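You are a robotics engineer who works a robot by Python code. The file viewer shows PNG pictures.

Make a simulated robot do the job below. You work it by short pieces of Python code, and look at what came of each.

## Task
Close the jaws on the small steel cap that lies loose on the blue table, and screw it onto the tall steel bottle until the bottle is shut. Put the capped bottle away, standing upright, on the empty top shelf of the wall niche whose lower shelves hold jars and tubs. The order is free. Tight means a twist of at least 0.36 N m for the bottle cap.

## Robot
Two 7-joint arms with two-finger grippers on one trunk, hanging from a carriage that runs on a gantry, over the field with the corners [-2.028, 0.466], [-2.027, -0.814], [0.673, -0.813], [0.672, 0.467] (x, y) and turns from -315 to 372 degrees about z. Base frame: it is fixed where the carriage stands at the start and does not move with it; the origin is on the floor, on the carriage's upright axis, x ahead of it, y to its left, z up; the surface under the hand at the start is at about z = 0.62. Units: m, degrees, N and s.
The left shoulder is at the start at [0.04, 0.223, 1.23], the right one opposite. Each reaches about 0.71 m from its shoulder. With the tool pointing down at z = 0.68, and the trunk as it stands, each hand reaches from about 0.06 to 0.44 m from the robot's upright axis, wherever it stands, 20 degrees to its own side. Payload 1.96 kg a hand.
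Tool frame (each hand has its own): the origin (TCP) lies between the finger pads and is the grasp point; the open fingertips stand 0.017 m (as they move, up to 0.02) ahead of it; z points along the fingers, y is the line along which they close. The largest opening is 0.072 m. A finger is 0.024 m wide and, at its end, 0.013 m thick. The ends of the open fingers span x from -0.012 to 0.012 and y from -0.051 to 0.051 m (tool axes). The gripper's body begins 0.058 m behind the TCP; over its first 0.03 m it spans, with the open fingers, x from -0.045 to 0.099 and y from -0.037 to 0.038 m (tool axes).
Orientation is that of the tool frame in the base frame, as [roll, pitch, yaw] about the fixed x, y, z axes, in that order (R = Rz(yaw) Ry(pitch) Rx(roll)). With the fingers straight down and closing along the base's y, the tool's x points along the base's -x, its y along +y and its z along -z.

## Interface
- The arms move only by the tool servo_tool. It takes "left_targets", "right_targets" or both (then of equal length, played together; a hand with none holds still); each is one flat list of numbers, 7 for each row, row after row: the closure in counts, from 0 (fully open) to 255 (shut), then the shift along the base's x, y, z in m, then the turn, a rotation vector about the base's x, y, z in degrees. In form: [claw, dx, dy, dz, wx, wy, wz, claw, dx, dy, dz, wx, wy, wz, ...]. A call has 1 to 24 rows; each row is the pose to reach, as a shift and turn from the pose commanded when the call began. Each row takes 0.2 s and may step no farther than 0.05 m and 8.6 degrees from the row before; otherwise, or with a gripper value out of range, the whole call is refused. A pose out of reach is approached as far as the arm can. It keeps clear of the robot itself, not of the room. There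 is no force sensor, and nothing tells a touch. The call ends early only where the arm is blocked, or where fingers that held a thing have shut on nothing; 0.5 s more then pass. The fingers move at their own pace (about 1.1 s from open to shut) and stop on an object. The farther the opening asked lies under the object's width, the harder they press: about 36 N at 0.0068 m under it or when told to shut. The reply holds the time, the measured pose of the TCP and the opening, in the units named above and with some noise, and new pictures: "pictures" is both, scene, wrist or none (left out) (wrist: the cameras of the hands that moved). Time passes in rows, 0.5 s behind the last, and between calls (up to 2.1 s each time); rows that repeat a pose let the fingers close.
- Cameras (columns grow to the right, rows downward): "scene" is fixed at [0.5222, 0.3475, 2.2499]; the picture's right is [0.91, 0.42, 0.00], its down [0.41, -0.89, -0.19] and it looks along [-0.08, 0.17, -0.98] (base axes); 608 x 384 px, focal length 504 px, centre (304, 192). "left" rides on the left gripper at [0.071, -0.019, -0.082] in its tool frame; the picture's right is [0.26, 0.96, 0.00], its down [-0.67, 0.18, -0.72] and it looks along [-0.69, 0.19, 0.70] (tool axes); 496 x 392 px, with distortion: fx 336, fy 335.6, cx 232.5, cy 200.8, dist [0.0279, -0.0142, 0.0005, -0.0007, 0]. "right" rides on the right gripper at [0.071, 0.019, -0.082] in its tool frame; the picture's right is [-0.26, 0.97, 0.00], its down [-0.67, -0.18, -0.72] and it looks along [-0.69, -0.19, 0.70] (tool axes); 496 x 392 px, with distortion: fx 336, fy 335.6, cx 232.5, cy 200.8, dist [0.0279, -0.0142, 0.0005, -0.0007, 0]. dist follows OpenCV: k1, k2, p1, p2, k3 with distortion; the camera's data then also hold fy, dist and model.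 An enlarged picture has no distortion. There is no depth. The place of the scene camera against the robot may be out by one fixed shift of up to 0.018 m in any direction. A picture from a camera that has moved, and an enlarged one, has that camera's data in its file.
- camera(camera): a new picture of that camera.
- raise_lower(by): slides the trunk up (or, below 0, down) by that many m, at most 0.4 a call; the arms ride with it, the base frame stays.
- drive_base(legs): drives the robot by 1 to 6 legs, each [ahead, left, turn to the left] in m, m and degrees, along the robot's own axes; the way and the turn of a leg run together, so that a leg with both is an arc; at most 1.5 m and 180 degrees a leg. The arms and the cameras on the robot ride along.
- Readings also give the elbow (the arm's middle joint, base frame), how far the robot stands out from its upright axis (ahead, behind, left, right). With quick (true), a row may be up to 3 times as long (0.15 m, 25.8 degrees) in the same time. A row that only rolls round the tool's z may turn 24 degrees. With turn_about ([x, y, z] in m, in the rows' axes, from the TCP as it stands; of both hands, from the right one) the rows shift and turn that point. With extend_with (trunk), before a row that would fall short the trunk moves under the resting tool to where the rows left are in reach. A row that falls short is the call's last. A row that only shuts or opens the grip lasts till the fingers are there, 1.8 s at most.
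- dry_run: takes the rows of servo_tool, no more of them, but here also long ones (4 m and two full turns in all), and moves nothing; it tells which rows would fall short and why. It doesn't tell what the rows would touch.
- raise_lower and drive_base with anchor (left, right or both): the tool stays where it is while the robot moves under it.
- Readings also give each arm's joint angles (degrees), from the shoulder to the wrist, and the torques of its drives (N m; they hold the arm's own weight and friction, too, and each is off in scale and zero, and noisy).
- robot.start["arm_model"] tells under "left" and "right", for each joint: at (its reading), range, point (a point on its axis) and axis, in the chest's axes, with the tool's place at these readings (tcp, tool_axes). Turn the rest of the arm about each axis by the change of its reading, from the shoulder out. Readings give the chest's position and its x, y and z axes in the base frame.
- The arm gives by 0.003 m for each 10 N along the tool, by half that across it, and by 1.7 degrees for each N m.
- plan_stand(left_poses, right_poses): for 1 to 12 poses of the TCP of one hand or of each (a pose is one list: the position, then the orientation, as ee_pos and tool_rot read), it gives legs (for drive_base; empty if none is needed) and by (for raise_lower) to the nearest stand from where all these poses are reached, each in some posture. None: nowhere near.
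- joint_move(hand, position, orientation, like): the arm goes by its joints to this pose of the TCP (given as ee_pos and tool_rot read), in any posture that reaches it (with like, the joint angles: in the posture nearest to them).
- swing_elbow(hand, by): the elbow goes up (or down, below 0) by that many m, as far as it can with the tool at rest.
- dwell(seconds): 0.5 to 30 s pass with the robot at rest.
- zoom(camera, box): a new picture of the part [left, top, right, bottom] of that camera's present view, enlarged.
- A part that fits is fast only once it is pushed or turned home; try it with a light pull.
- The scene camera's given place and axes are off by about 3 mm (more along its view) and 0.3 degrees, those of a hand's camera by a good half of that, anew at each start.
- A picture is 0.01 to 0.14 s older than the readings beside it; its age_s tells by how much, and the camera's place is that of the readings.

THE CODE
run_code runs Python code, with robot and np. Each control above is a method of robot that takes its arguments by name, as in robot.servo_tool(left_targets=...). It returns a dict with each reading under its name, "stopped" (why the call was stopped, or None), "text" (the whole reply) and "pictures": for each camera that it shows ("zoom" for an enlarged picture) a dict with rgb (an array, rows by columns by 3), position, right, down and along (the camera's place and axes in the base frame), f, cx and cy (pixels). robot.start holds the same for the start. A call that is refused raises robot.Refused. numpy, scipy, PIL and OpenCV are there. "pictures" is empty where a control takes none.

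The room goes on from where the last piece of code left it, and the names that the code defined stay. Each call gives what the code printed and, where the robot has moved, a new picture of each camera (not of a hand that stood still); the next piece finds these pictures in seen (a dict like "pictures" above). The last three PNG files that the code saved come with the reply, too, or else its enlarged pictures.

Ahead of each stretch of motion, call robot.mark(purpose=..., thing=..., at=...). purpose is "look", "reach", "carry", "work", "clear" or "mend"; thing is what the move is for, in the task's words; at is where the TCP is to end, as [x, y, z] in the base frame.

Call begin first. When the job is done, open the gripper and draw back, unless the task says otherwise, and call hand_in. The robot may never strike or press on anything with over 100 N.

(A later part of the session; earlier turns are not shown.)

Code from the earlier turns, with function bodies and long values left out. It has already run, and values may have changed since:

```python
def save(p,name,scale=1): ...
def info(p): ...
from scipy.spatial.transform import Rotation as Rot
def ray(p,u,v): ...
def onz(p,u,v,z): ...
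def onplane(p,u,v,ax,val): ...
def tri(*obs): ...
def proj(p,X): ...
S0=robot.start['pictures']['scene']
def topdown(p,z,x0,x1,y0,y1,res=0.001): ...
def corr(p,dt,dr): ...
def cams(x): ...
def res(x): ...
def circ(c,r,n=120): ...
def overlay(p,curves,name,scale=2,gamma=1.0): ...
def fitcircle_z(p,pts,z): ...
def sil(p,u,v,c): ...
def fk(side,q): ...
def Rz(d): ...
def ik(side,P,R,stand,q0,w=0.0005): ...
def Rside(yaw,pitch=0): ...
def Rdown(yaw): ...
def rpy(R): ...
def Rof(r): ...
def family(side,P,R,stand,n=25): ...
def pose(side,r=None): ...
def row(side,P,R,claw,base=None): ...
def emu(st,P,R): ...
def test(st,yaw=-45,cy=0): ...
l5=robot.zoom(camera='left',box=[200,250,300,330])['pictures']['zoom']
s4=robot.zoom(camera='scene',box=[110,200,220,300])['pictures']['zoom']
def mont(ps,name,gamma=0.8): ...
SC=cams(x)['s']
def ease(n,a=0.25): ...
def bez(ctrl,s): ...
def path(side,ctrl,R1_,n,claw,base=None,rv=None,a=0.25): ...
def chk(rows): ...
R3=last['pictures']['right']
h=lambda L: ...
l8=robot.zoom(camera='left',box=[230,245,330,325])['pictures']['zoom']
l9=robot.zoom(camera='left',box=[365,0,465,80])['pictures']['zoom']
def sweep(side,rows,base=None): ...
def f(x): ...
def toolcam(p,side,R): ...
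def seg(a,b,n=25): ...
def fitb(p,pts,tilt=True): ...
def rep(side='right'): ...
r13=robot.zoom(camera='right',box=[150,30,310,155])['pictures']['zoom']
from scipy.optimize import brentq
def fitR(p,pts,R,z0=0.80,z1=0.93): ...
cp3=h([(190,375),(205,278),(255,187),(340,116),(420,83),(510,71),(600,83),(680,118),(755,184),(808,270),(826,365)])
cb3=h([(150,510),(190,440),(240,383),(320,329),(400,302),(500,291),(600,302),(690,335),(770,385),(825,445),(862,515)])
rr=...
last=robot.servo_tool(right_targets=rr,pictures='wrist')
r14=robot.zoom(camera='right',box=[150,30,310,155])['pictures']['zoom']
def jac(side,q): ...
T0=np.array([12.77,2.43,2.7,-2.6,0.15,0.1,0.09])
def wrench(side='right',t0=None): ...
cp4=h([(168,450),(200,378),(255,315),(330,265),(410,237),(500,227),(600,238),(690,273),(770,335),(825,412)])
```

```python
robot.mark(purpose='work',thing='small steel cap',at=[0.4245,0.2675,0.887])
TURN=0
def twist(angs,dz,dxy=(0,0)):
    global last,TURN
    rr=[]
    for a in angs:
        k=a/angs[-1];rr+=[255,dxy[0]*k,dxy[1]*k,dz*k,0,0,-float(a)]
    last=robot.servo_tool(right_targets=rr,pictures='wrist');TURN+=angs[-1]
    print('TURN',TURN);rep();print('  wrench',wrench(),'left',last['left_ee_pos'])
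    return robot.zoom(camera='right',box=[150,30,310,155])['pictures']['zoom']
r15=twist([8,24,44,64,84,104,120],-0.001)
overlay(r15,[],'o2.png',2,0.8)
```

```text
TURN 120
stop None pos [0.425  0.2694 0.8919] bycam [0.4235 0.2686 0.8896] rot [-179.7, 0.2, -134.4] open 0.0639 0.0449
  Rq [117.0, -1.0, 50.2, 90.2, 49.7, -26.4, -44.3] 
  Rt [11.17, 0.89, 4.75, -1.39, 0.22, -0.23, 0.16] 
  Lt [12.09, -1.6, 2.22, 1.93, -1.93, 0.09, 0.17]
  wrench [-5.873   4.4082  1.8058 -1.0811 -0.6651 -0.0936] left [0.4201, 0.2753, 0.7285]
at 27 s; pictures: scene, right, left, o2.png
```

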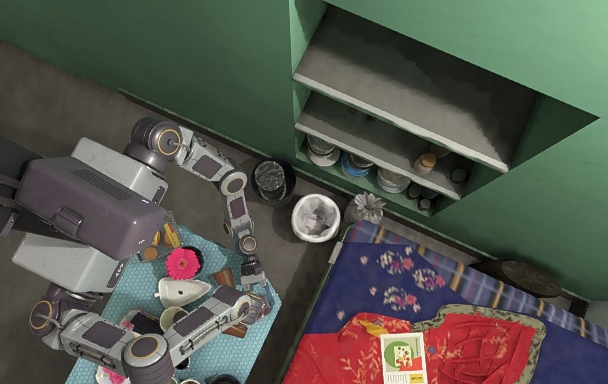

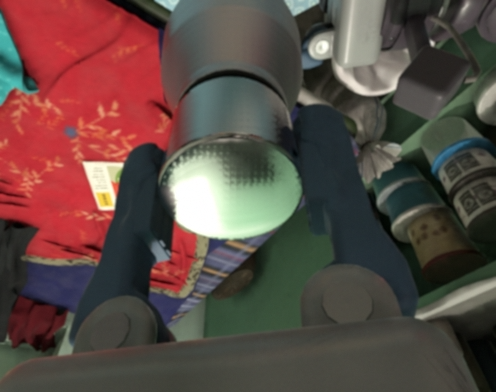

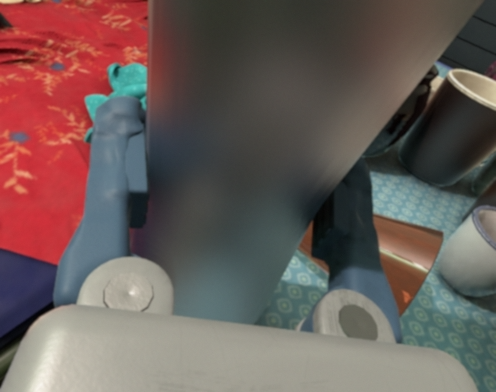

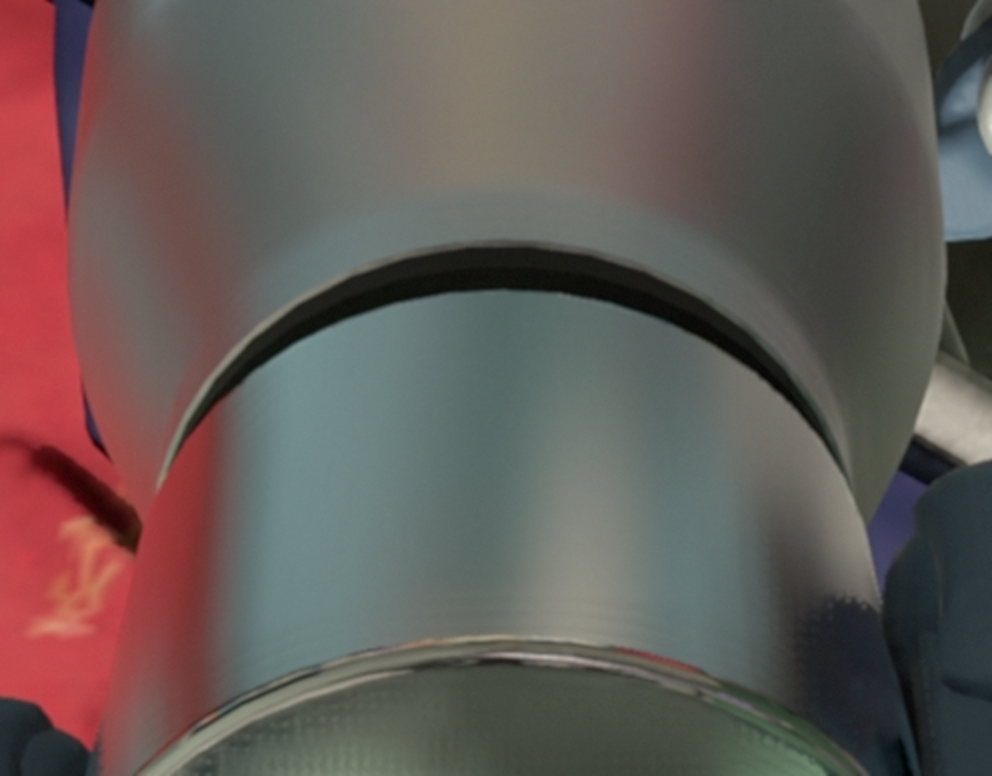

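```python
r16=twist([8,24,44,64,84,104,120],-0.002)
overlay(r16,[],'o2.png',2,0.8)
```

```text
TURN 240
stop None pos [0.4251 0.2687 0.8901] bycam [0.4247 0.2673 0.8881] rot [179.9, 0.1, 105.4] open 0.0639 0.0449
  Rq [105.6, 4.6, 67.0, 85.3, 69.6, -17.0, 65.4] 
  Rt [11.62, -0.43, 6.64, -0.74, -0.2, -0.18, 0.15] 
  Lt [10.38, -3.71, 2.11, 1.66, -1.69, -0.26, -0.01]
  wrench [-10.1889   6.5658   6.6315  -0.9609  -1.4409  -0.0762] left [0.4204, 0.2758, 0.7275]
at 29 s; pictures: scene, right, left, o2.png
```

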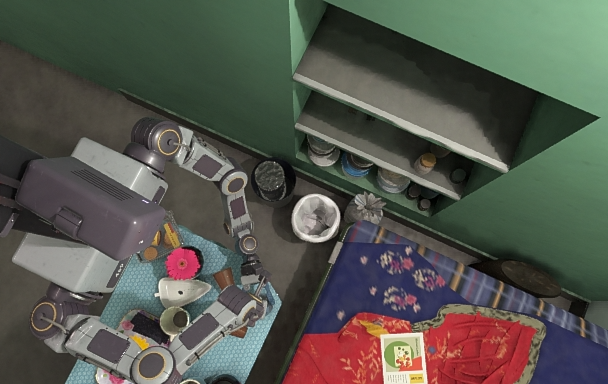

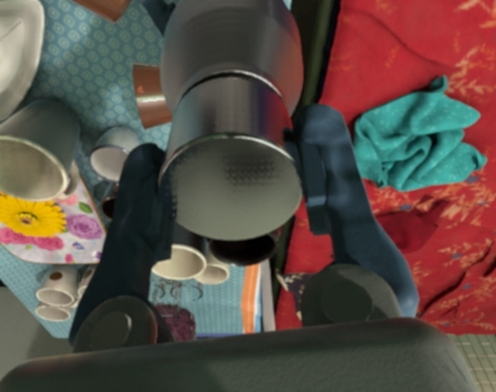

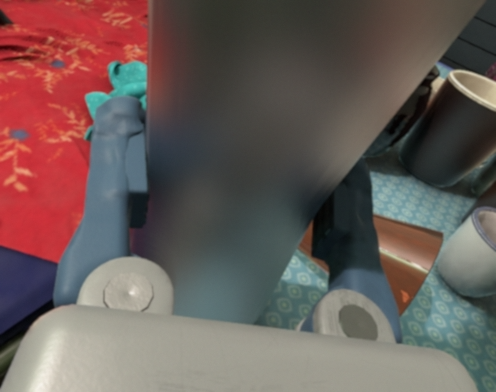

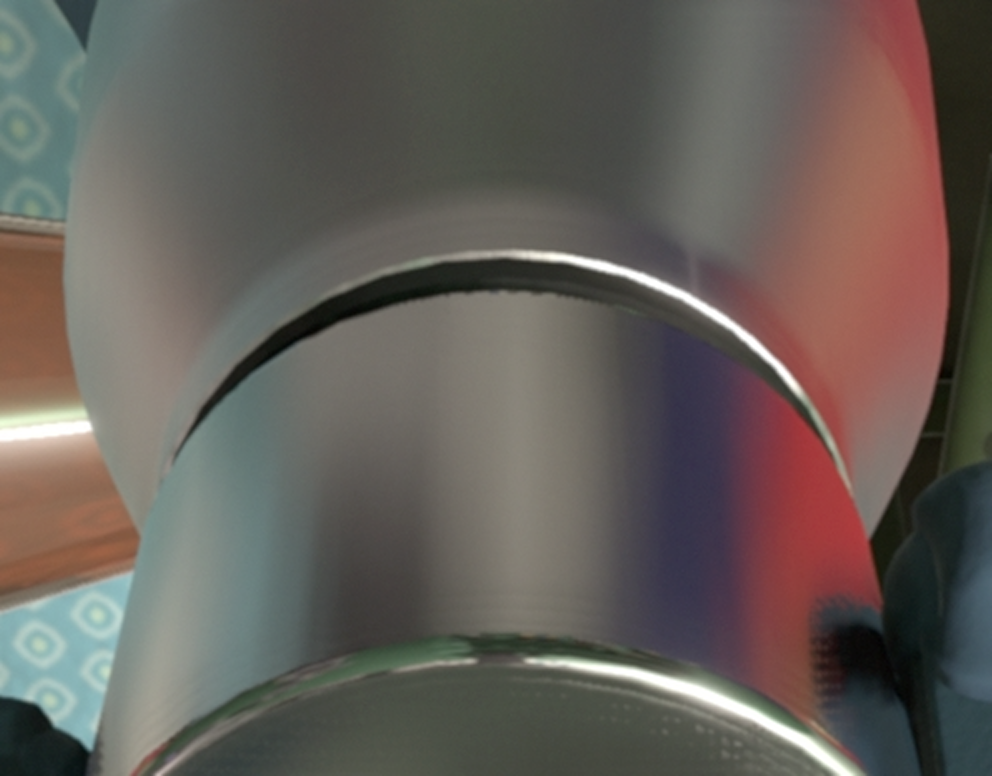

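```python
print([l for l in last['text'].split('\n') if 'allow' in l])
for i in range(3):
    if last['right_joint angles'][6]>137: break
    r17=twist([16,33],-0.0004)
    if last['stopped'] or last['right_joint torques'][6]>0.3: break
print([l for l in last['text'].split('\n') if 'allow' in l])
overlay(r17,[],'o2.png',2,0.8)
```

```text
["right joints allow a turn about the tool's z of: [110.0, -270.0]"]
TURN 273
stop None pos [0.425  0.2671 0.8898] bycam [0.4235 0.2673 0.8882] rot [179.7, -0.1, 72.4] open 0.0639 0.0449
  Rq [105.7, 4.7, 67.0, 85.9, 69.4, -16.8, 98.7] 
  Rt [12.22, -0.54, 6.3, -0.41, -0.2, -0.33, 0.17] 
  Lt [10.55, -3.28, 2.08, 1.53, -1.6, -0.18, 0.0]
  wrench [-11.2287   5.9039   6.5862  -0.7999  -1.4873  -0.0916] left [0.4204, 0.2758, 0.7275]
TURN 306
stop None pos [0.4255 0.2675 0.8894] bycam [0.425  0.2668 0.8871] rot [179.7, -0.1, 39.5] open 0.0639 0.0449
  Rq [105.4, 4.5, 67.1, 85.4, 69.8, -16.8, 131.4] 
  Rt [11.92, 0.18, 5.69, -0.97, -0.19, 0.02, 0.13] 
  Lt [10.54, -2.79, 1.21, 2.12, -1.34, -0.34, -0.09]
  wrench [-8.6359  4.9085  4.6533 -0.6501 -1.3926 -0.0449] left [0.4209, 0.2757, 0.7275]
TURN 339
stop None pos [0.4249 0.2674 0.8889] bycam [0.4254 0.2672 0.8872] rot [179.8, -0.3, 6.4] open 0.0639 0.0449
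  Rq [103.6, 5.0, 69.7, 84.5, 72.3, -15.1, 163.0] 
  Rt [11.6, 0.03, 5.52, -1.13, -0.11, 0.43, 0.16] 
  Lt [9.77, -3.43, 1.14, 2.33, -1.49, -0.66, -0.07]
  wrench [-8.0118  5.3106  3.8197 -0.8784 -1.6645 -0.0805] left [0.4208, 0.275, 0.7282]
["right joints allow a turn about the tool's z of: [10.0, -310.0]"]
at 32 s; pictures: scene, right, left, o2.png
```

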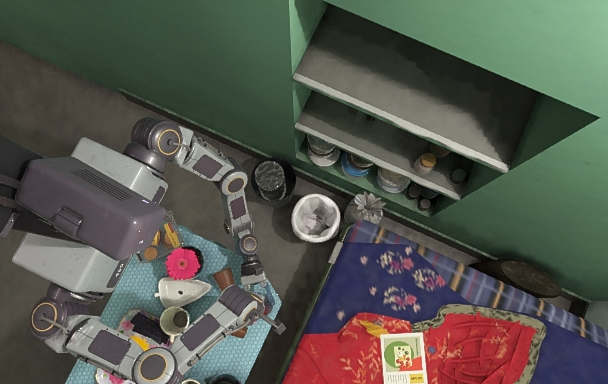

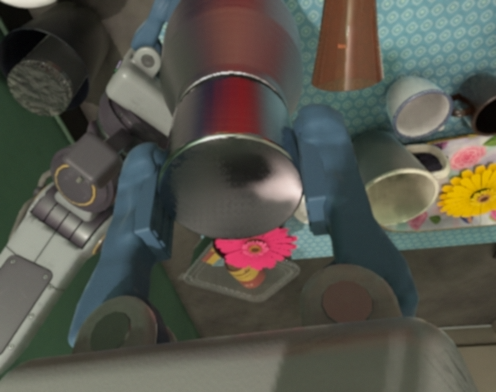

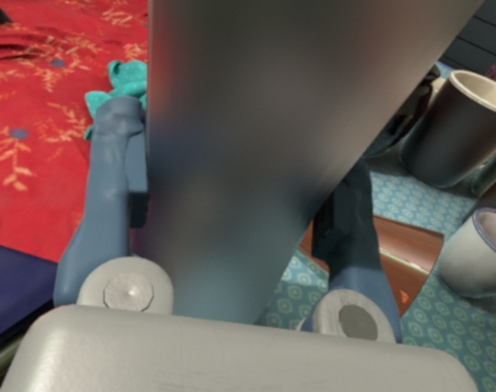

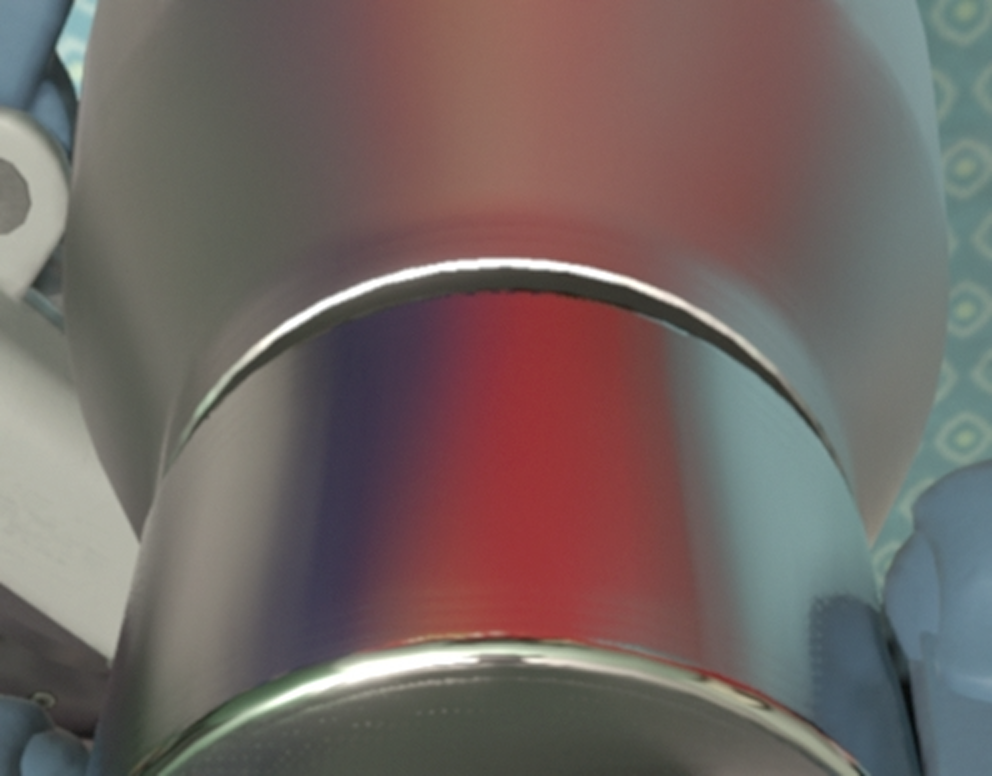

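```python
rr=[40,0,0,0,0,0,0]
angs=[10,30]+list(np.linspace(53,270,11))+[290,300]
for a in angs: rr+=[40,0,0,0,0,0,float(a)]
rr+=[255,0,0,0,0,0,300]
d=robot.dry_run(right_targets=rr)['text'];print(d)
if 'every row' in d:
    last=robot.servo_tool(right_targets=rr,pictures='wrist');rep()
    print([l for l in last['text'].split('\n') if 'allow' in l])
    r18=robot.zoom(camera='right',box=[150,30,310,155])['pictures']['zoom'];overlay(r18,[],'o2.png',2,0.8)
```

```text
every row is in reach
stop None pos [0.4241 0.2694 0.8864] bycam [0.4244 0.2684 0.8849] rot [179.9, 0.0, -53.7] open 0.0639 0.0444
  Rq [129.4, -15.6, 25.2, 93.9, 12.2, -34.0, -105.5] 
  Rt [13.21, 2.32, 2.04, -2.74, 0.17, -0.04, 0.11] 
  Lt [10.43, -2.12, 1.63, 2.09, -1.74, -0.32, 0.04]
["right joints allow a turn about the tool's z of: [310.0, -60.0]"]
at 37 s; pictures: scene, right, left, o2.png
```

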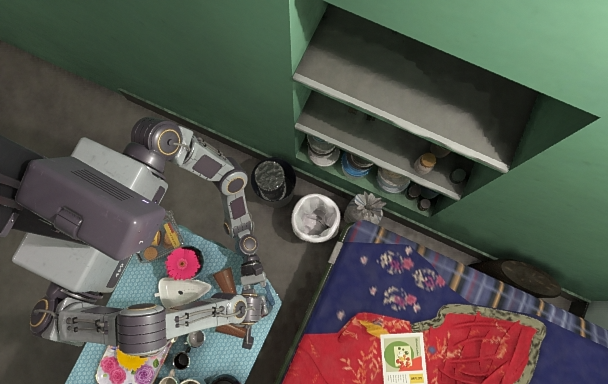

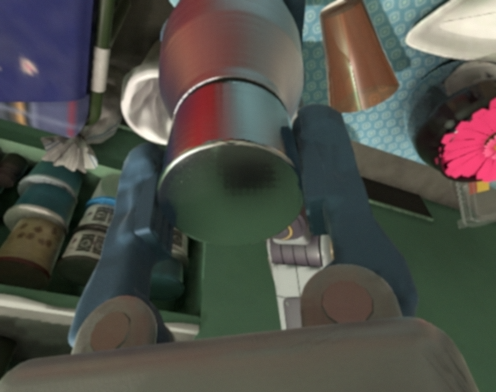

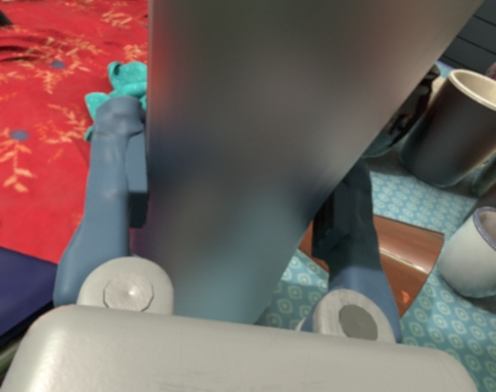

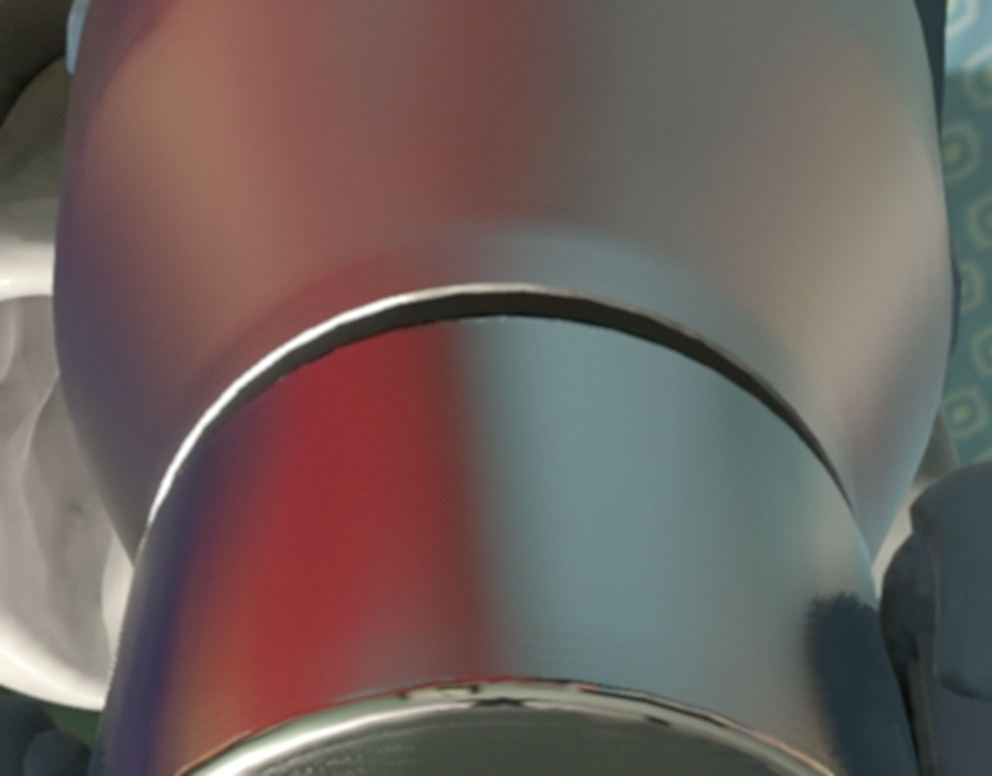

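```python
def twist2(angs,dz):
    global last,TURN
    rr=[]
    for a in angs: rr+=[255,0,0,dz*a/angs[-1],0,0,-float(a)]
    last=robot.servo_tool(right_targets=rr);TURN+=angs[-1]
    print(TURN,last['stopped'],last['right_ee_pos'],last['right_tool_rot'],'q7',last['right_joint angles'][6],'T7',last['right_joint torques'][6],'open',last['left_opening'],last['right_opening'],'Lt',last['left_joint torques'])
for i in range(8):
    if last['right_joint angles'][6]>130: break
    twist2([18,36],-0.0004)
    if last['stopped'] or last['right_joint torques'][6]>0.27 or last['left_opening']<0.061: break
r19=robot.zoom(camera='right',box=[150,30,310,155])['pictures']['zoom'];overlay(r19,[],'o2.png',2,0.8)
```

```text
375 None [0.4236, 0.2695, 0.8862] [-179.9, 0.2, -89.9] q7 -75.4 T7 0.11 open 0.0639 0.0444 Lt [11.24, -2.15, 1.7, 1.89, -1.83, -0.03, 0.13]
411 None [0.4244, 0.269, 0.886] [-179.6, 0.2, -126.0] q7 -43.7 T7 0.14 open 0.0639 0.0444 Lt [11.13, -1.6, 2.2, 1.59, -1.8, 0.22, 0.22]
447 None [0.4233, 0.2688, 0.8855] [-179.6, 0.1, -161.0] q7 -12.9 T7 0.58 open 0.0639 0.0438 Lt [10.26, -2.12, 2.58, 1.22, -1.79, 0.66, 0.22]
at 41 s; pictures: scene, right, left, o2.png
```

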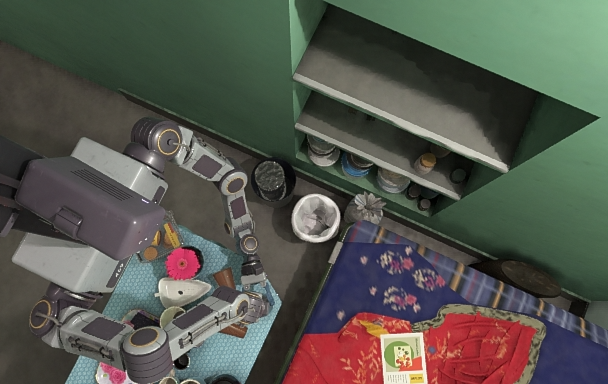

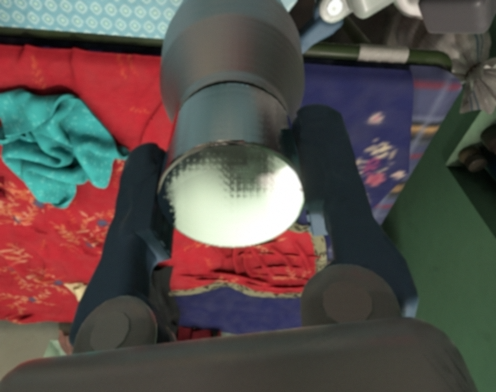

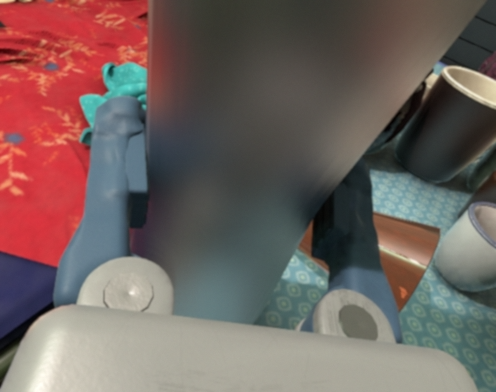

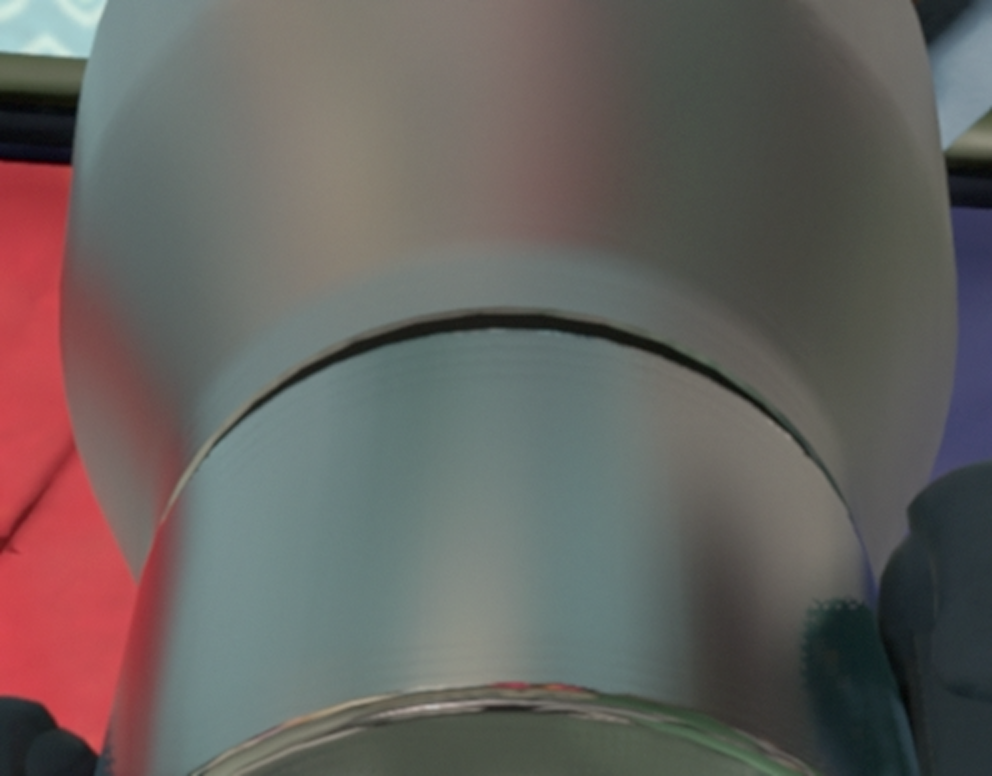

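```python
twist2([4,8],0.0)
print(last['text'])
```

```text
455 None [0.4224, 0.2684, 0.8858] [-179.9, 0.2, -168.7] q7 -6.2 T7 0.59 open 0.0639 0.0438 Lt [9.95, -1.42, 2.64, 0.88, -1.78, 0.81, 0.25]
t: 41.5
left_ee_pos: [0.4194, 0.2743, 0.7282]
left_tool_rot: [-87.5, -89.5, -145.9]
left_opening: 0.0639
left_joint angles: [34.8, 10.4, 65.8, 49.3, -54.8, -13.4, 67.0]
left_joint torques: [9.95, -1.42, 2.64, 0.88, -1.78, 0.81, 0.25]
left_elbow: [0.2115, 0.5532, 0.9093]
right_ee_pos: [0.4224, 0.2684, 0.8858]
right_tool_rot: [-179.9, 0.2, -168.7]
right_opening: 0.0438
right_joint angles: [119.4, -3.4, 44.7, 91.6, 42.3, -27.9, -6.2]
right_joint torques: [14.27, 2.37, 5.8, -2.16, 0.31, -0.47, 0.59]
right_elbow: [0.3067, 0.1206, 1.2403]
right joints allow a turn about the tool's z of: [190.0, -170.0]
trunk travel left (down, up): [-0.452, 0.388]
robot x, y, heading: [0.0333, 0.3053, -0.1]
stands out: [0.439, 0.094, 0.319, 0.283]
chest position: [0.0315, 0.3084, 1.1301]
chest axes: [[1.0, 0.0003, 0.0], [-0.0003, 1.0, -0.0001], [0.0, 0.0001, 1.0]]
at 42 s; pictures: scene, right, left
```

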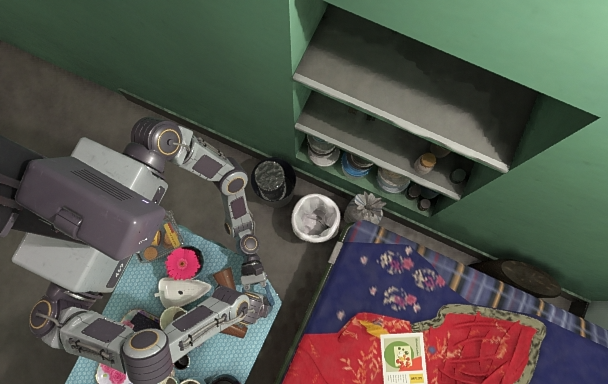

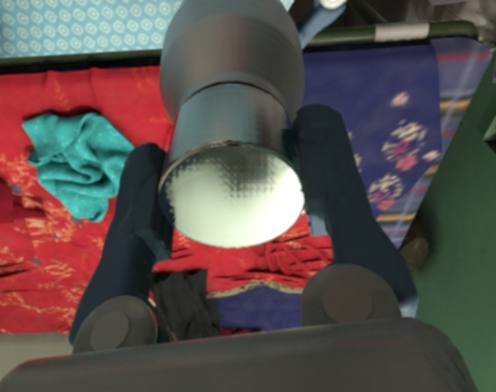

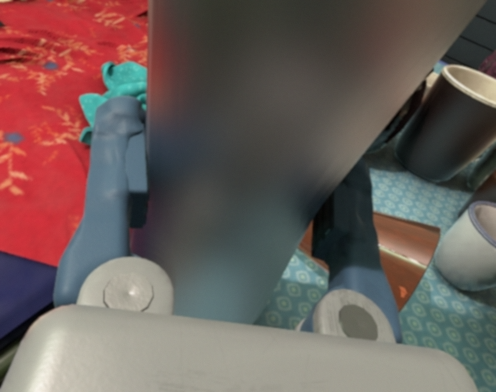

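```python
n1=robot.zoom(camera='scene',box=[270,105,340,150])['pictures']['zoom']
n2=robot.zoom(camera='scene',box=[270,55,340,100])['pictures']['zoom']
n3=robot.zoom(camera='scene',box=[425,175,495,220])['pictures']['zoom']
n4=robot.zoom(camera='scene',box=[470,145,540,190])['pictures']['zoom']
mont([n1,n2],'o1.png',0.7);mont([n3,n4],'o2.png',0.7);mont([l8,l9],'o3.png',0.7)
```

```text
at 42 s; pictures: o1.png, o2.png, o3.png
```

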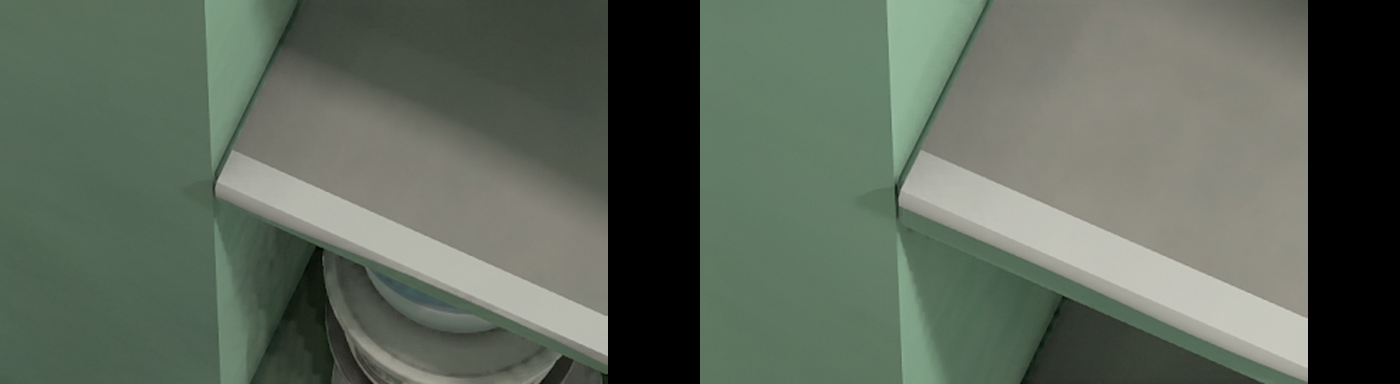

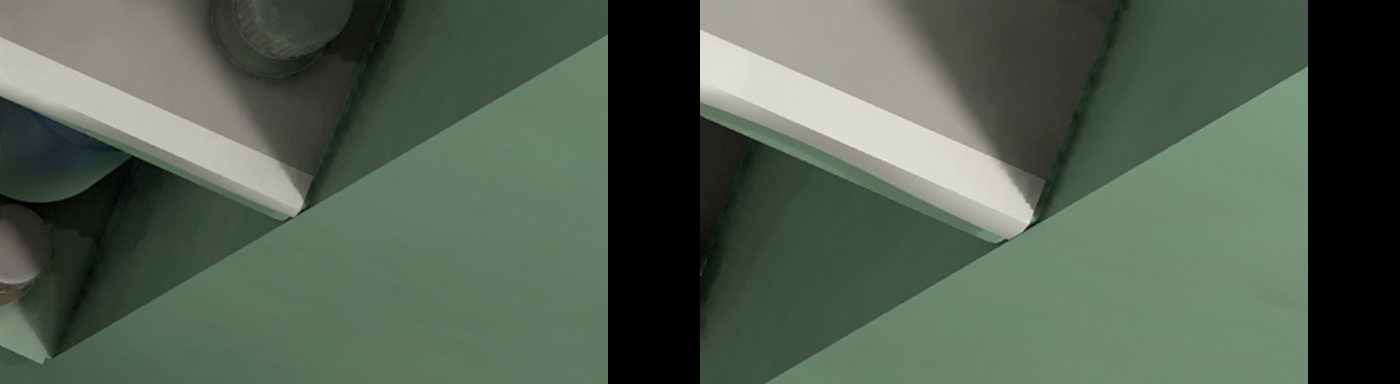

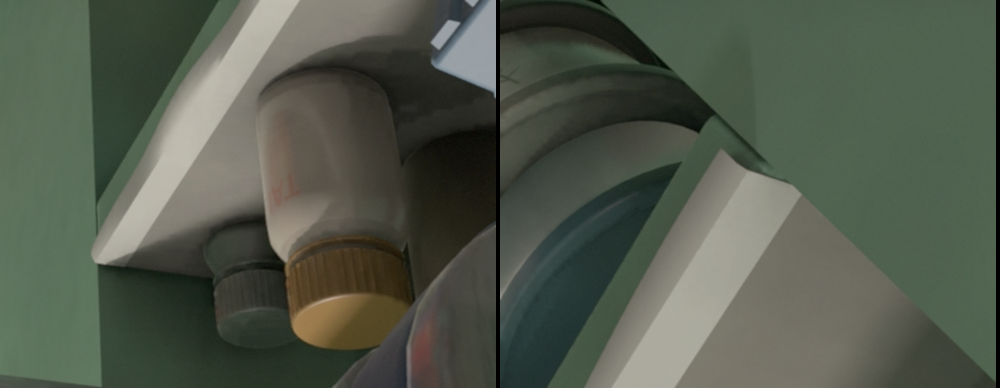

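```python
C=lambda p:corr(p,*SC)
a,e=tri((C(n3),313,177),(l8,125,265),(l5,157,266));print('mid R strip back',a,e)
b,e=tri((C(n1),217,181),(l9,247,170));print('mid L front',b,e)
c_,e=tri((C(n3),300,207),(l8,101,263),(l5,138,265));print('mid R front',c_,e)
print('mid L strip back',onz(C(n1),233,151,b[2]))
print('top R strip back',onplane(C(n4),345,178,1,a[1]),onplane(C(n4),345,178,0,a[0]))
print('top R front',onplane(C(n4),331,218,1,c_[1]),onplane(C(n4),331,218,0,c_[0]))
print('top L front',onplane(C(n2),201,191,1,b[1]),onplane(C(n2),201,191,0,b[0]))
for zz in (1.075,):
    print('back L',onz(C(S0),329,4,zz),'back R',onz(C(S0),539,95,zz))
print('lintel',onplane(C(S0),598,117,1,b[1]+0.005),onplane(C(S0),330,3,1,b[1]+0.005))
```

```text
mid R strip back [0.8572 0.8403 0.6874] [0.0010755388529468995, 0.0004174254028281201, 0.0007497611700189849]
mid L front [0.2823 0.827  0.6877] [0.0004282084405788062, 0.0004282084405789132]
mid R front [0.8567 0.8282 0.6883] [0.0018272372679205876, 0.0008177537640857186, 0.0011254717818226486]
mid L strip back [0.283  0.84   0.6877]
top R strip back [0.8576 0.8403 1.0667] [0.8572 0.8397 1.0682]
top R front [0.8585 0.8282 1.0653] [0.8567 0.8257 1.0716]
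top L front [0.2826 0.827  1.0656] [0.2823 0.8275 1.0641]
back L [0.2833 1.0452 1.075 ] back R [0.8584 1.0382 1.075 ]
lintel [0.8605 0.832  1.438 ] [0.3596 0.832  1.4425]
at 42 s; pictures: none, as the robot has not moved
```

```python
robot.mark(purpose='clear',thing='small steel cap',at=[0.31,0.09,1.0])
p0,_=pose('right')
rr=[0,0,0,0,0,0,0]+path('right',[p0+[0,0,0.08],p0+[-0.02,-0.03,0.115],[0.31,0.09,1.0]],Rdown(48),10,0)
print(chk(rr));d=robot.dry_run(right_targets=rr)['text'];print(d)
if 'every row' in d:
    last=robot.servo_tool(right_targets=rr,pictures='both');print(last['text'])
    R7=last['pictures']['right']
    uv=proj(R7,[0.425,0.267,0.865])[0];print(uv)
    r20=robot.zoom(camera='right',box=[int(uv[0]-50),int(uv[1]-40),int(uv[0]+50),int(uv[1]+40)])['pictures']['zoom']
    overlay(r20,[],'o1.png',2,0.8)
    l13=robot.zoom(camera='left',box=[40,40,420,340])['pictures']['zoom'];overlay(l13,[],'o2.png',2,0.7)
```

```text
(np.float64(0.03632108278286555), np.float64(4.829056877749328))
every row is in reach
t: 44.8
left_ee_pos: [0.4211, 0.2755, 0.7292]
left_tool_rot: [-115.7, -89.9, -116.5]
left_opening: 0.0639
left_joint angles: [34.5, 10.3, 66.2, 49.6, -55.0, -12.2, 66.8]
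left_joint torques: [10.02, -2.48, 0.93, 2.4, -1.31, -0.52, 0.04]
left_elbow: [0.2127, 0.552, 0.9053]
right_ee_pos: [0.3116, 0.0904, 1.0012]
right_tool_rot: [-180.0, 0.0, -133.2]
right_opening: 0.0721
right_joint angles: [158.9, 37.3, 35.6, 137.1, 52.3, -32.1, -51.8]
right_joint torques: [7.79, -2.85, 5.0, -2.74, 0.2, -0.05, 0.11]
right_elbow: [0.1711, -0.0576, 1.3208]
right joints allow a turn about the tool's z of: [220.0, -120.0]
trunk travel left (down, up): [-0.452, 0.388]
robot x, y, heading: [0.0333, 0.3053, -0.1]
stands out: [0.437, 0.094, 0.318, 0.44]
chest position: [0.0315, 0.3086, 1.1299]
chest axes: [[1.0, 0.0004, 0.0], [-0.0004, 1.0, 0.0001], [0.0, -0.0001, 1.0]]
[323.2135 231.67  ]
at 45 s; pictures: scene, right, left, o1.png, o2.png
```

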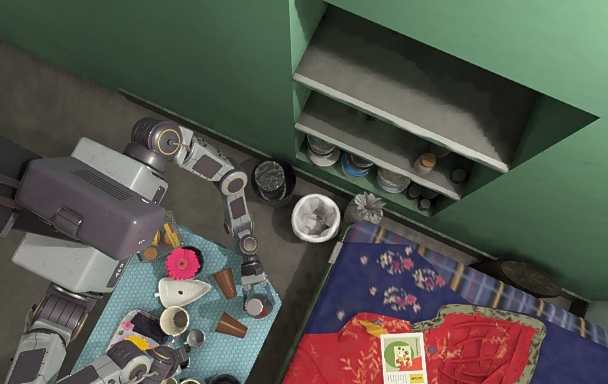

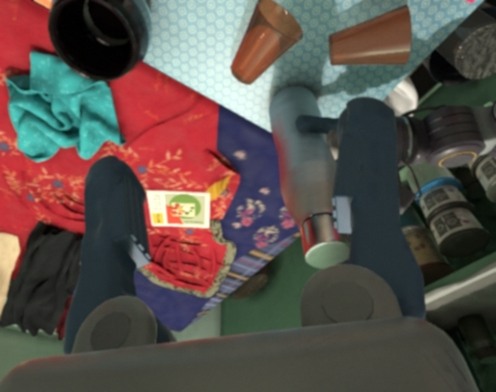

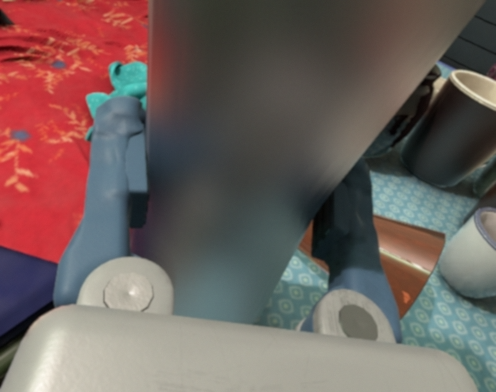

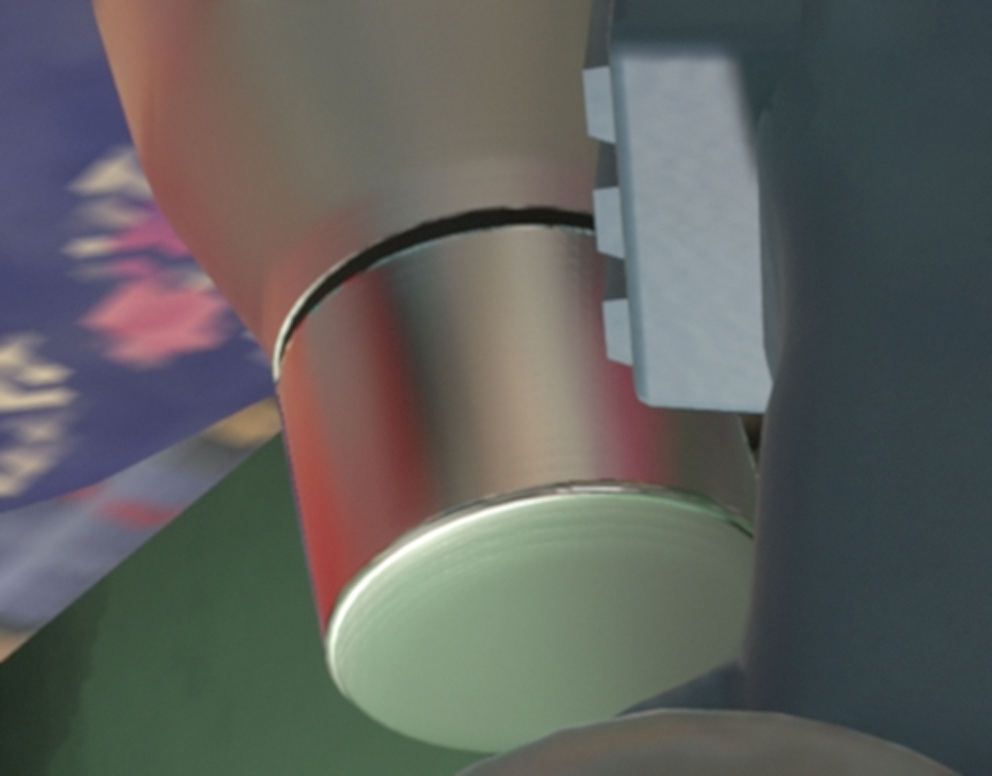

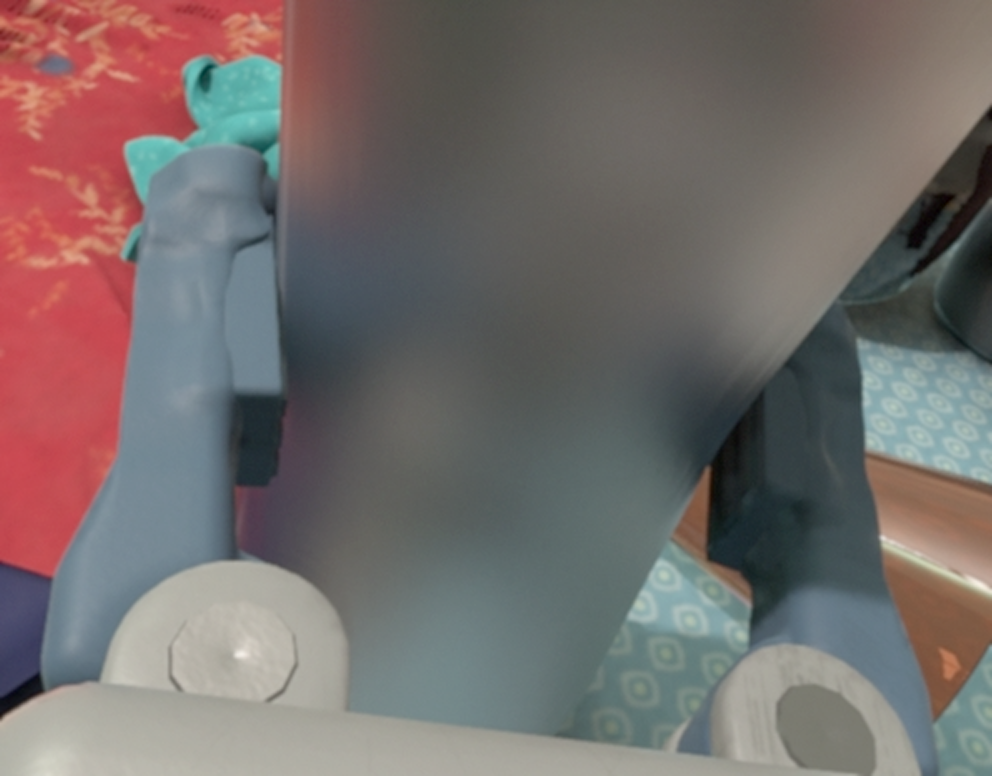

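```python
Pl,Rl=pose('left');print(Rl)
ZG=Pl[2];LT_table=np.array(last['left_joint torques'])
r21=robot.zoom(camera='right',box=[240,75,380,185])['pictures']['zoom']
Rc=Rz(60)@Rl;Pc=np.array([0.45,0.345,0.88])
rows=row('left',Pl+[0,0,0.05],Rl,255)+row('left',Pc,Rc,255)+row('left',Pc+0.18*Rc[:,2],Rc,255)+row('left',Pc+0.18*Rc[:,2]-[0,0,0.04],Rc,255)
d=robot.dry_run(left_targets=rows)['text'];print(d)
robot.mark(purpose='carry',thing='capped bottle',at=[0.50,0.91,1.174])
lr=[]
for dz in (0.003,0.011,0.022,0.03): lr+=[255,0,0,dz,0,0,0]
last=robot.servo_tool(left_targets=lr,pictures='wrist');rep('left')
r22=robot.zoom(camera='right',box=[240,75,380,185])['pictures']['zoom']
mont([r21,r22],'o1.png')
```

```text
[[-0.0008 -0.7902  0.6129]
 [-0.0016 -0.6129 -0.7902]
 [ 1.     -0.0016 -0.0008]]
left hand would fall short: row 4 (row 4: the arm would meet the robot's body; short by 0.005 m and 0.0 degrees; another posture of the arm reaches the last pose; with extend_with the robot looks for a place from which the rows are in reach)
stop None pos [0.4195 0.2744 0.758 ] bycam [0.4203 0.2739 0.7571] rot [-94.0, -89.9, -138.1] open 0.0639 0.0721
  Rq [158.8, 37.2, 35.6, 137.1, 52.4, -32.2, -51.7] 
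  Rt [8.16, -3.04, 4.94, -2.53, 0.15, -0.01, 0.11] 
  Lt [12.44, -2.46, 2.7, 3.07, -2.49, -0.74, -0.02]
at 46 s; pictures: scene, left, o1.png
```

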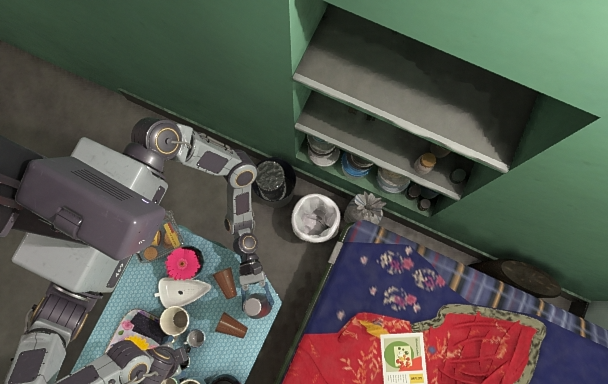

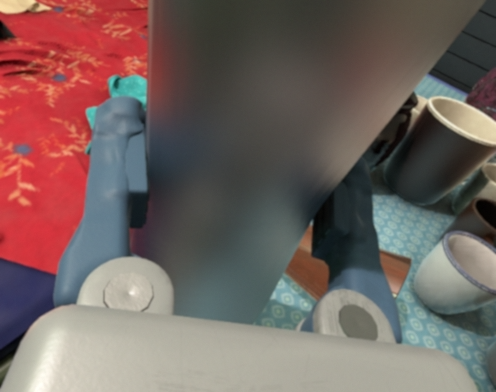

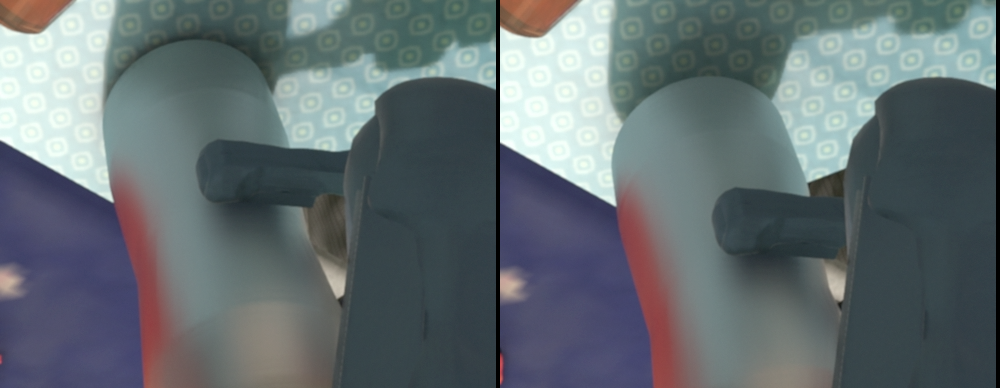

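```python
Pl,Rl=pose('left')
for Pc,turn in [(np.array([0.435,0.40,0.88]),60),(np.array([0.435,0.42,0.89]),60),(np.array([0.43,0.40,0.89]),55)]:
    Rc=Rz(turn)@Rl
    lr=path('left',[Pl+[0,0,0.09],Pc],Rc,12,255)
    rows=lr+row('left',Pc+0.19*Rc[:,2],Rc,255)+row('left',Pc+0.19*Rc[:,2]-[0,0,0.045],Rc,255)+row('left',Pc-[0,0,0.045],Rc,255)
    print(Pc,turn,chk(lr),robot.dry_run(left_targets=rows)['text'])
    q=np.array(last['left_joint angles'])
    for P in (Pc,Pc+0.18*Rc[:,2]-[0,0,0.03]):
        q,e,pts=ik('left',P,Rc,(0.0315,0.3086,0,1.13),q);print('   ',np.round(q),round(e,4),pts[3]-[0.0315,0.3086,0])
print('pink',tri((R3,505,318),(C(s4),370,245)))
```

```text
[0.435 0.4   0.88 ] 60 (np.float64(0.021228857707919182), np.float64(6.666666666666671)) every row is in reach
    [ 14.  13. 104. 101. -84.  17.  -0.] 0.0 [0.1102 0.2556 0.8796]
    [ 32.   2. 124.  53. -51.  12.  30.] 0.0 [0.1933 0.2077 0.9179]
[0.435 0.42  0.89 ] 60 (np.float64(0.023584520799097845), np.float64(6.666666666666671)) every row is in reach
    [ 14.  18. 105. 107. -84.  19.  -1.] 0.0 [0.1103 0.2755 0.8831]
    [ 32.   7. 124.  60. -50.  15.  30.] 0.0 [0.1912 0.2316 0.9161]
[0.43 0.4  0.89] 55 (np.float64(0.02179886144710701), np.float64(6.111111111111115)) every row is in reach
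    [ 17.  19.  99. 107. -84.  20.   1.] 0.0 [0.1208 0.2806 0.8875]
    [ 34.   6. 118.  60. -49.  16.  33.] 0.0 [0.1958 0.2269 0.9193]
pink (array([0.1665, 0.2742, 0.7202]), [0.0076018748852290105, 0.007601874885228995])
at 46 s; pictures: scene
```

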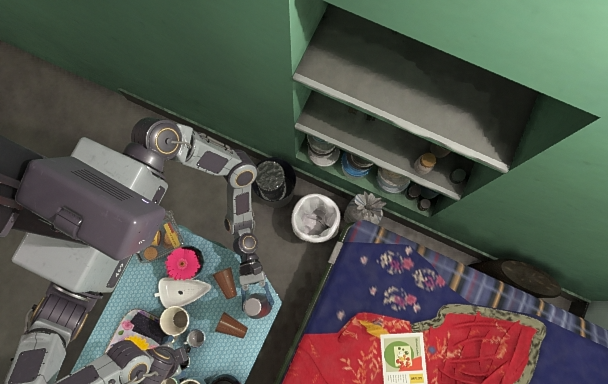

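```python
Pc=np.array([0.435,0.42,0.89]);Rc=Rz(60)@Rl
lr=path('left',[Pl+[0,0,0.09],Pc],Rc,12,255)
last=robot.servo_tool(left_targets=lr);print(last['stopped'],last['left_ee_pos'],last['left_opening'])
if last['stopped'] is None and last['left_opening']>0.062:
    last=robot.raise_lower(by=0.32);print(last['text'])
```

```text
None [0.4348, 0.4195, 0.8906] 0.0639
t: 53.5
left_ee_pos: [0.4352, 0.4201, 1.2102]
left_tool_rot: [154.7, -89.8, 33.2]
left_opening: 0.0639
left_joint angles: [13.2, 17.5, 106.0, 107.4, -82.6, 18.0, -1.6]
left_joint torques: [9.17, -2.64, 1.37, 5.55, -0.02, -1.49, 0.0]
left_elbow: [0.1377, 0.5835, 1.2021]
right_ee_pos: [0.3104, 0.089, 1.3204]
right_tool_rot: [-179.8, -0.2, -133.2]
right_opening: 0.0721
right_joint angles: [158.7, 37.2, 35.7, 137.1, 52.3, -32.1, -51.7]
right_joint torques: [8.69, -3.09, 5.0, -2.8, 0.17, -0.07, 0.1]
right_elbow: [0.1709, -0.0603, 1.6428]
trunk travel left (down, up): [-0.772, 0.068]
robot x, y, heading: [0.0333, 0.3053, -0.1]
stands out: [0.427, 0.094, 0.333, 0.439]
chest position: [0.0314, 0.3074, 1.4495]
chest axes: [[1.0, 0.0003, -0.0001], [-0.0003, 1.0, 0.0], [0.0001, 0.0, 1.0]]
at 53 s; pictures: scene, right, left
```

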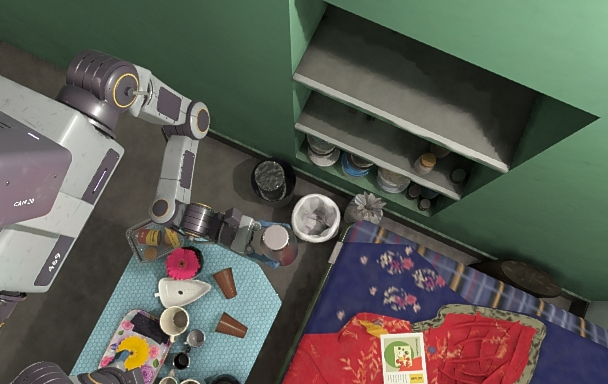

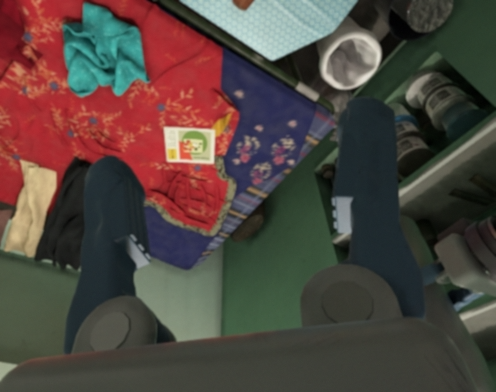

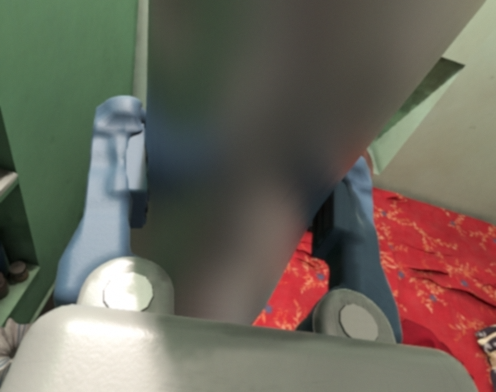

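```python
last=robot.drive_base(legs=[[0.249,-0.139,64]]);print(last['text'])
```

```text
t: 56.7
left_ee_pos: [0.3769, 0.734, 1.2095]
left_tool_rot: [163.3, -89.8, 88.9]
left_opening: 0.0639
left_joint angles: [13.2, 17.1, 106.1, 107.1, -82.9, 18.0, -1.9]
left_joint torques: [8.44, -3.7, 1.21, 5.22, 0.01, -1.55, 0.01]
left_elbow: [0.1006, 0.5378, 1.2025]
right_ee_pos: [0.6199, 0.4779, 1.3205]
right_tool_rot: [-180.0, -0.3, -69.2]
right_opening: 0.0721
right_joint angles: [158.7, 37.1, 35.7, 137.0, 52.4, -32.2, -51.7]
right_joint torques: [8.87, -2.01, 4.93, -2.14, 0.14, 0.08, 0.12]
right_elbow: [0.6923, 0.2872, 1.6452]
trunk travel left (down, up): [-0.772, 0.068]
robot x, y, heading: [0.299, 0.3256, 64.4]
stands out: [0.428, 0.094, 0.331, 0.439]
chest position: [0.3025, 0.3237, 1.4503]
chest axes: [[0.437, 0.8995, -0.0002], [-0.8995, 0.437, 0.0], [0.0001, 0.0002, 1.0]]
at 57 s; pictures: scene, right, left
```

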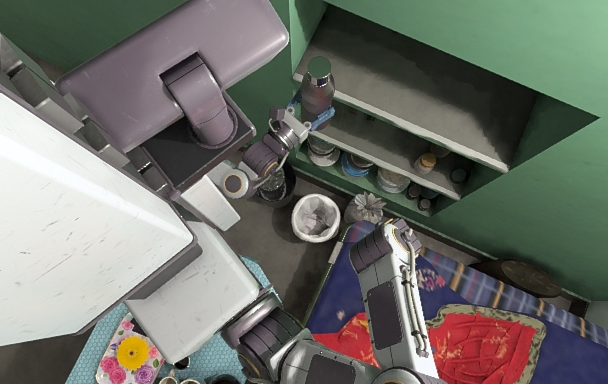

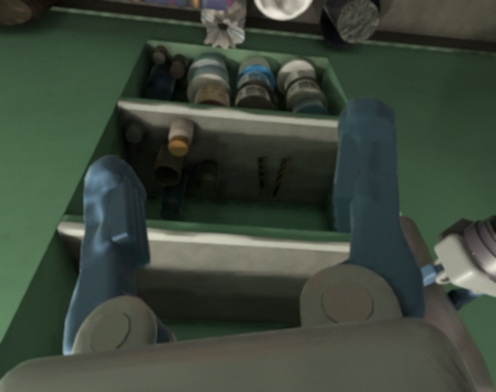

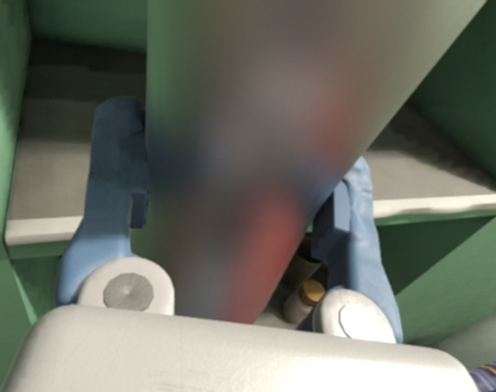

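```python
L5=seen['left'];R8=seen['right']
l14=robot.zoom(camera='left',box=[0,195,90,266])['pictures']['zoom']
r23=robot.zoom(camera='right',box=[35,200,115,263])['pictures']['zoom']
mont([l14,r23],'o1.png')
ZS=1.066
cv=[seg([.283,.827,ZS],[.857,.828,ZS],80),seg([.283,.840,ZS],[.857,.840,ZS],80),seg([.283,.83,ZS],[.283,1.1,ZS],28),seg([.857,.83,ZS],[.857,1.1,ZS],28),circ([.44,.925,ZS],.0366)]
overlay(L5,cv,'o2.png',2,0.7);overlay(R8,cv,'o3.png',2,0.7)
print('back',onz(L5,32,38,ZS),onz(L5,145,53,ZS),onz(R8,240,322,ZS))
```

```text
back [0.2808 1.1282 1.066 ] [0.4137 1.1274 1.066 ] [0.5393 1.1243 1.066 ]
at 57 s; pictures: o1.png, o2.png, o3.png
```

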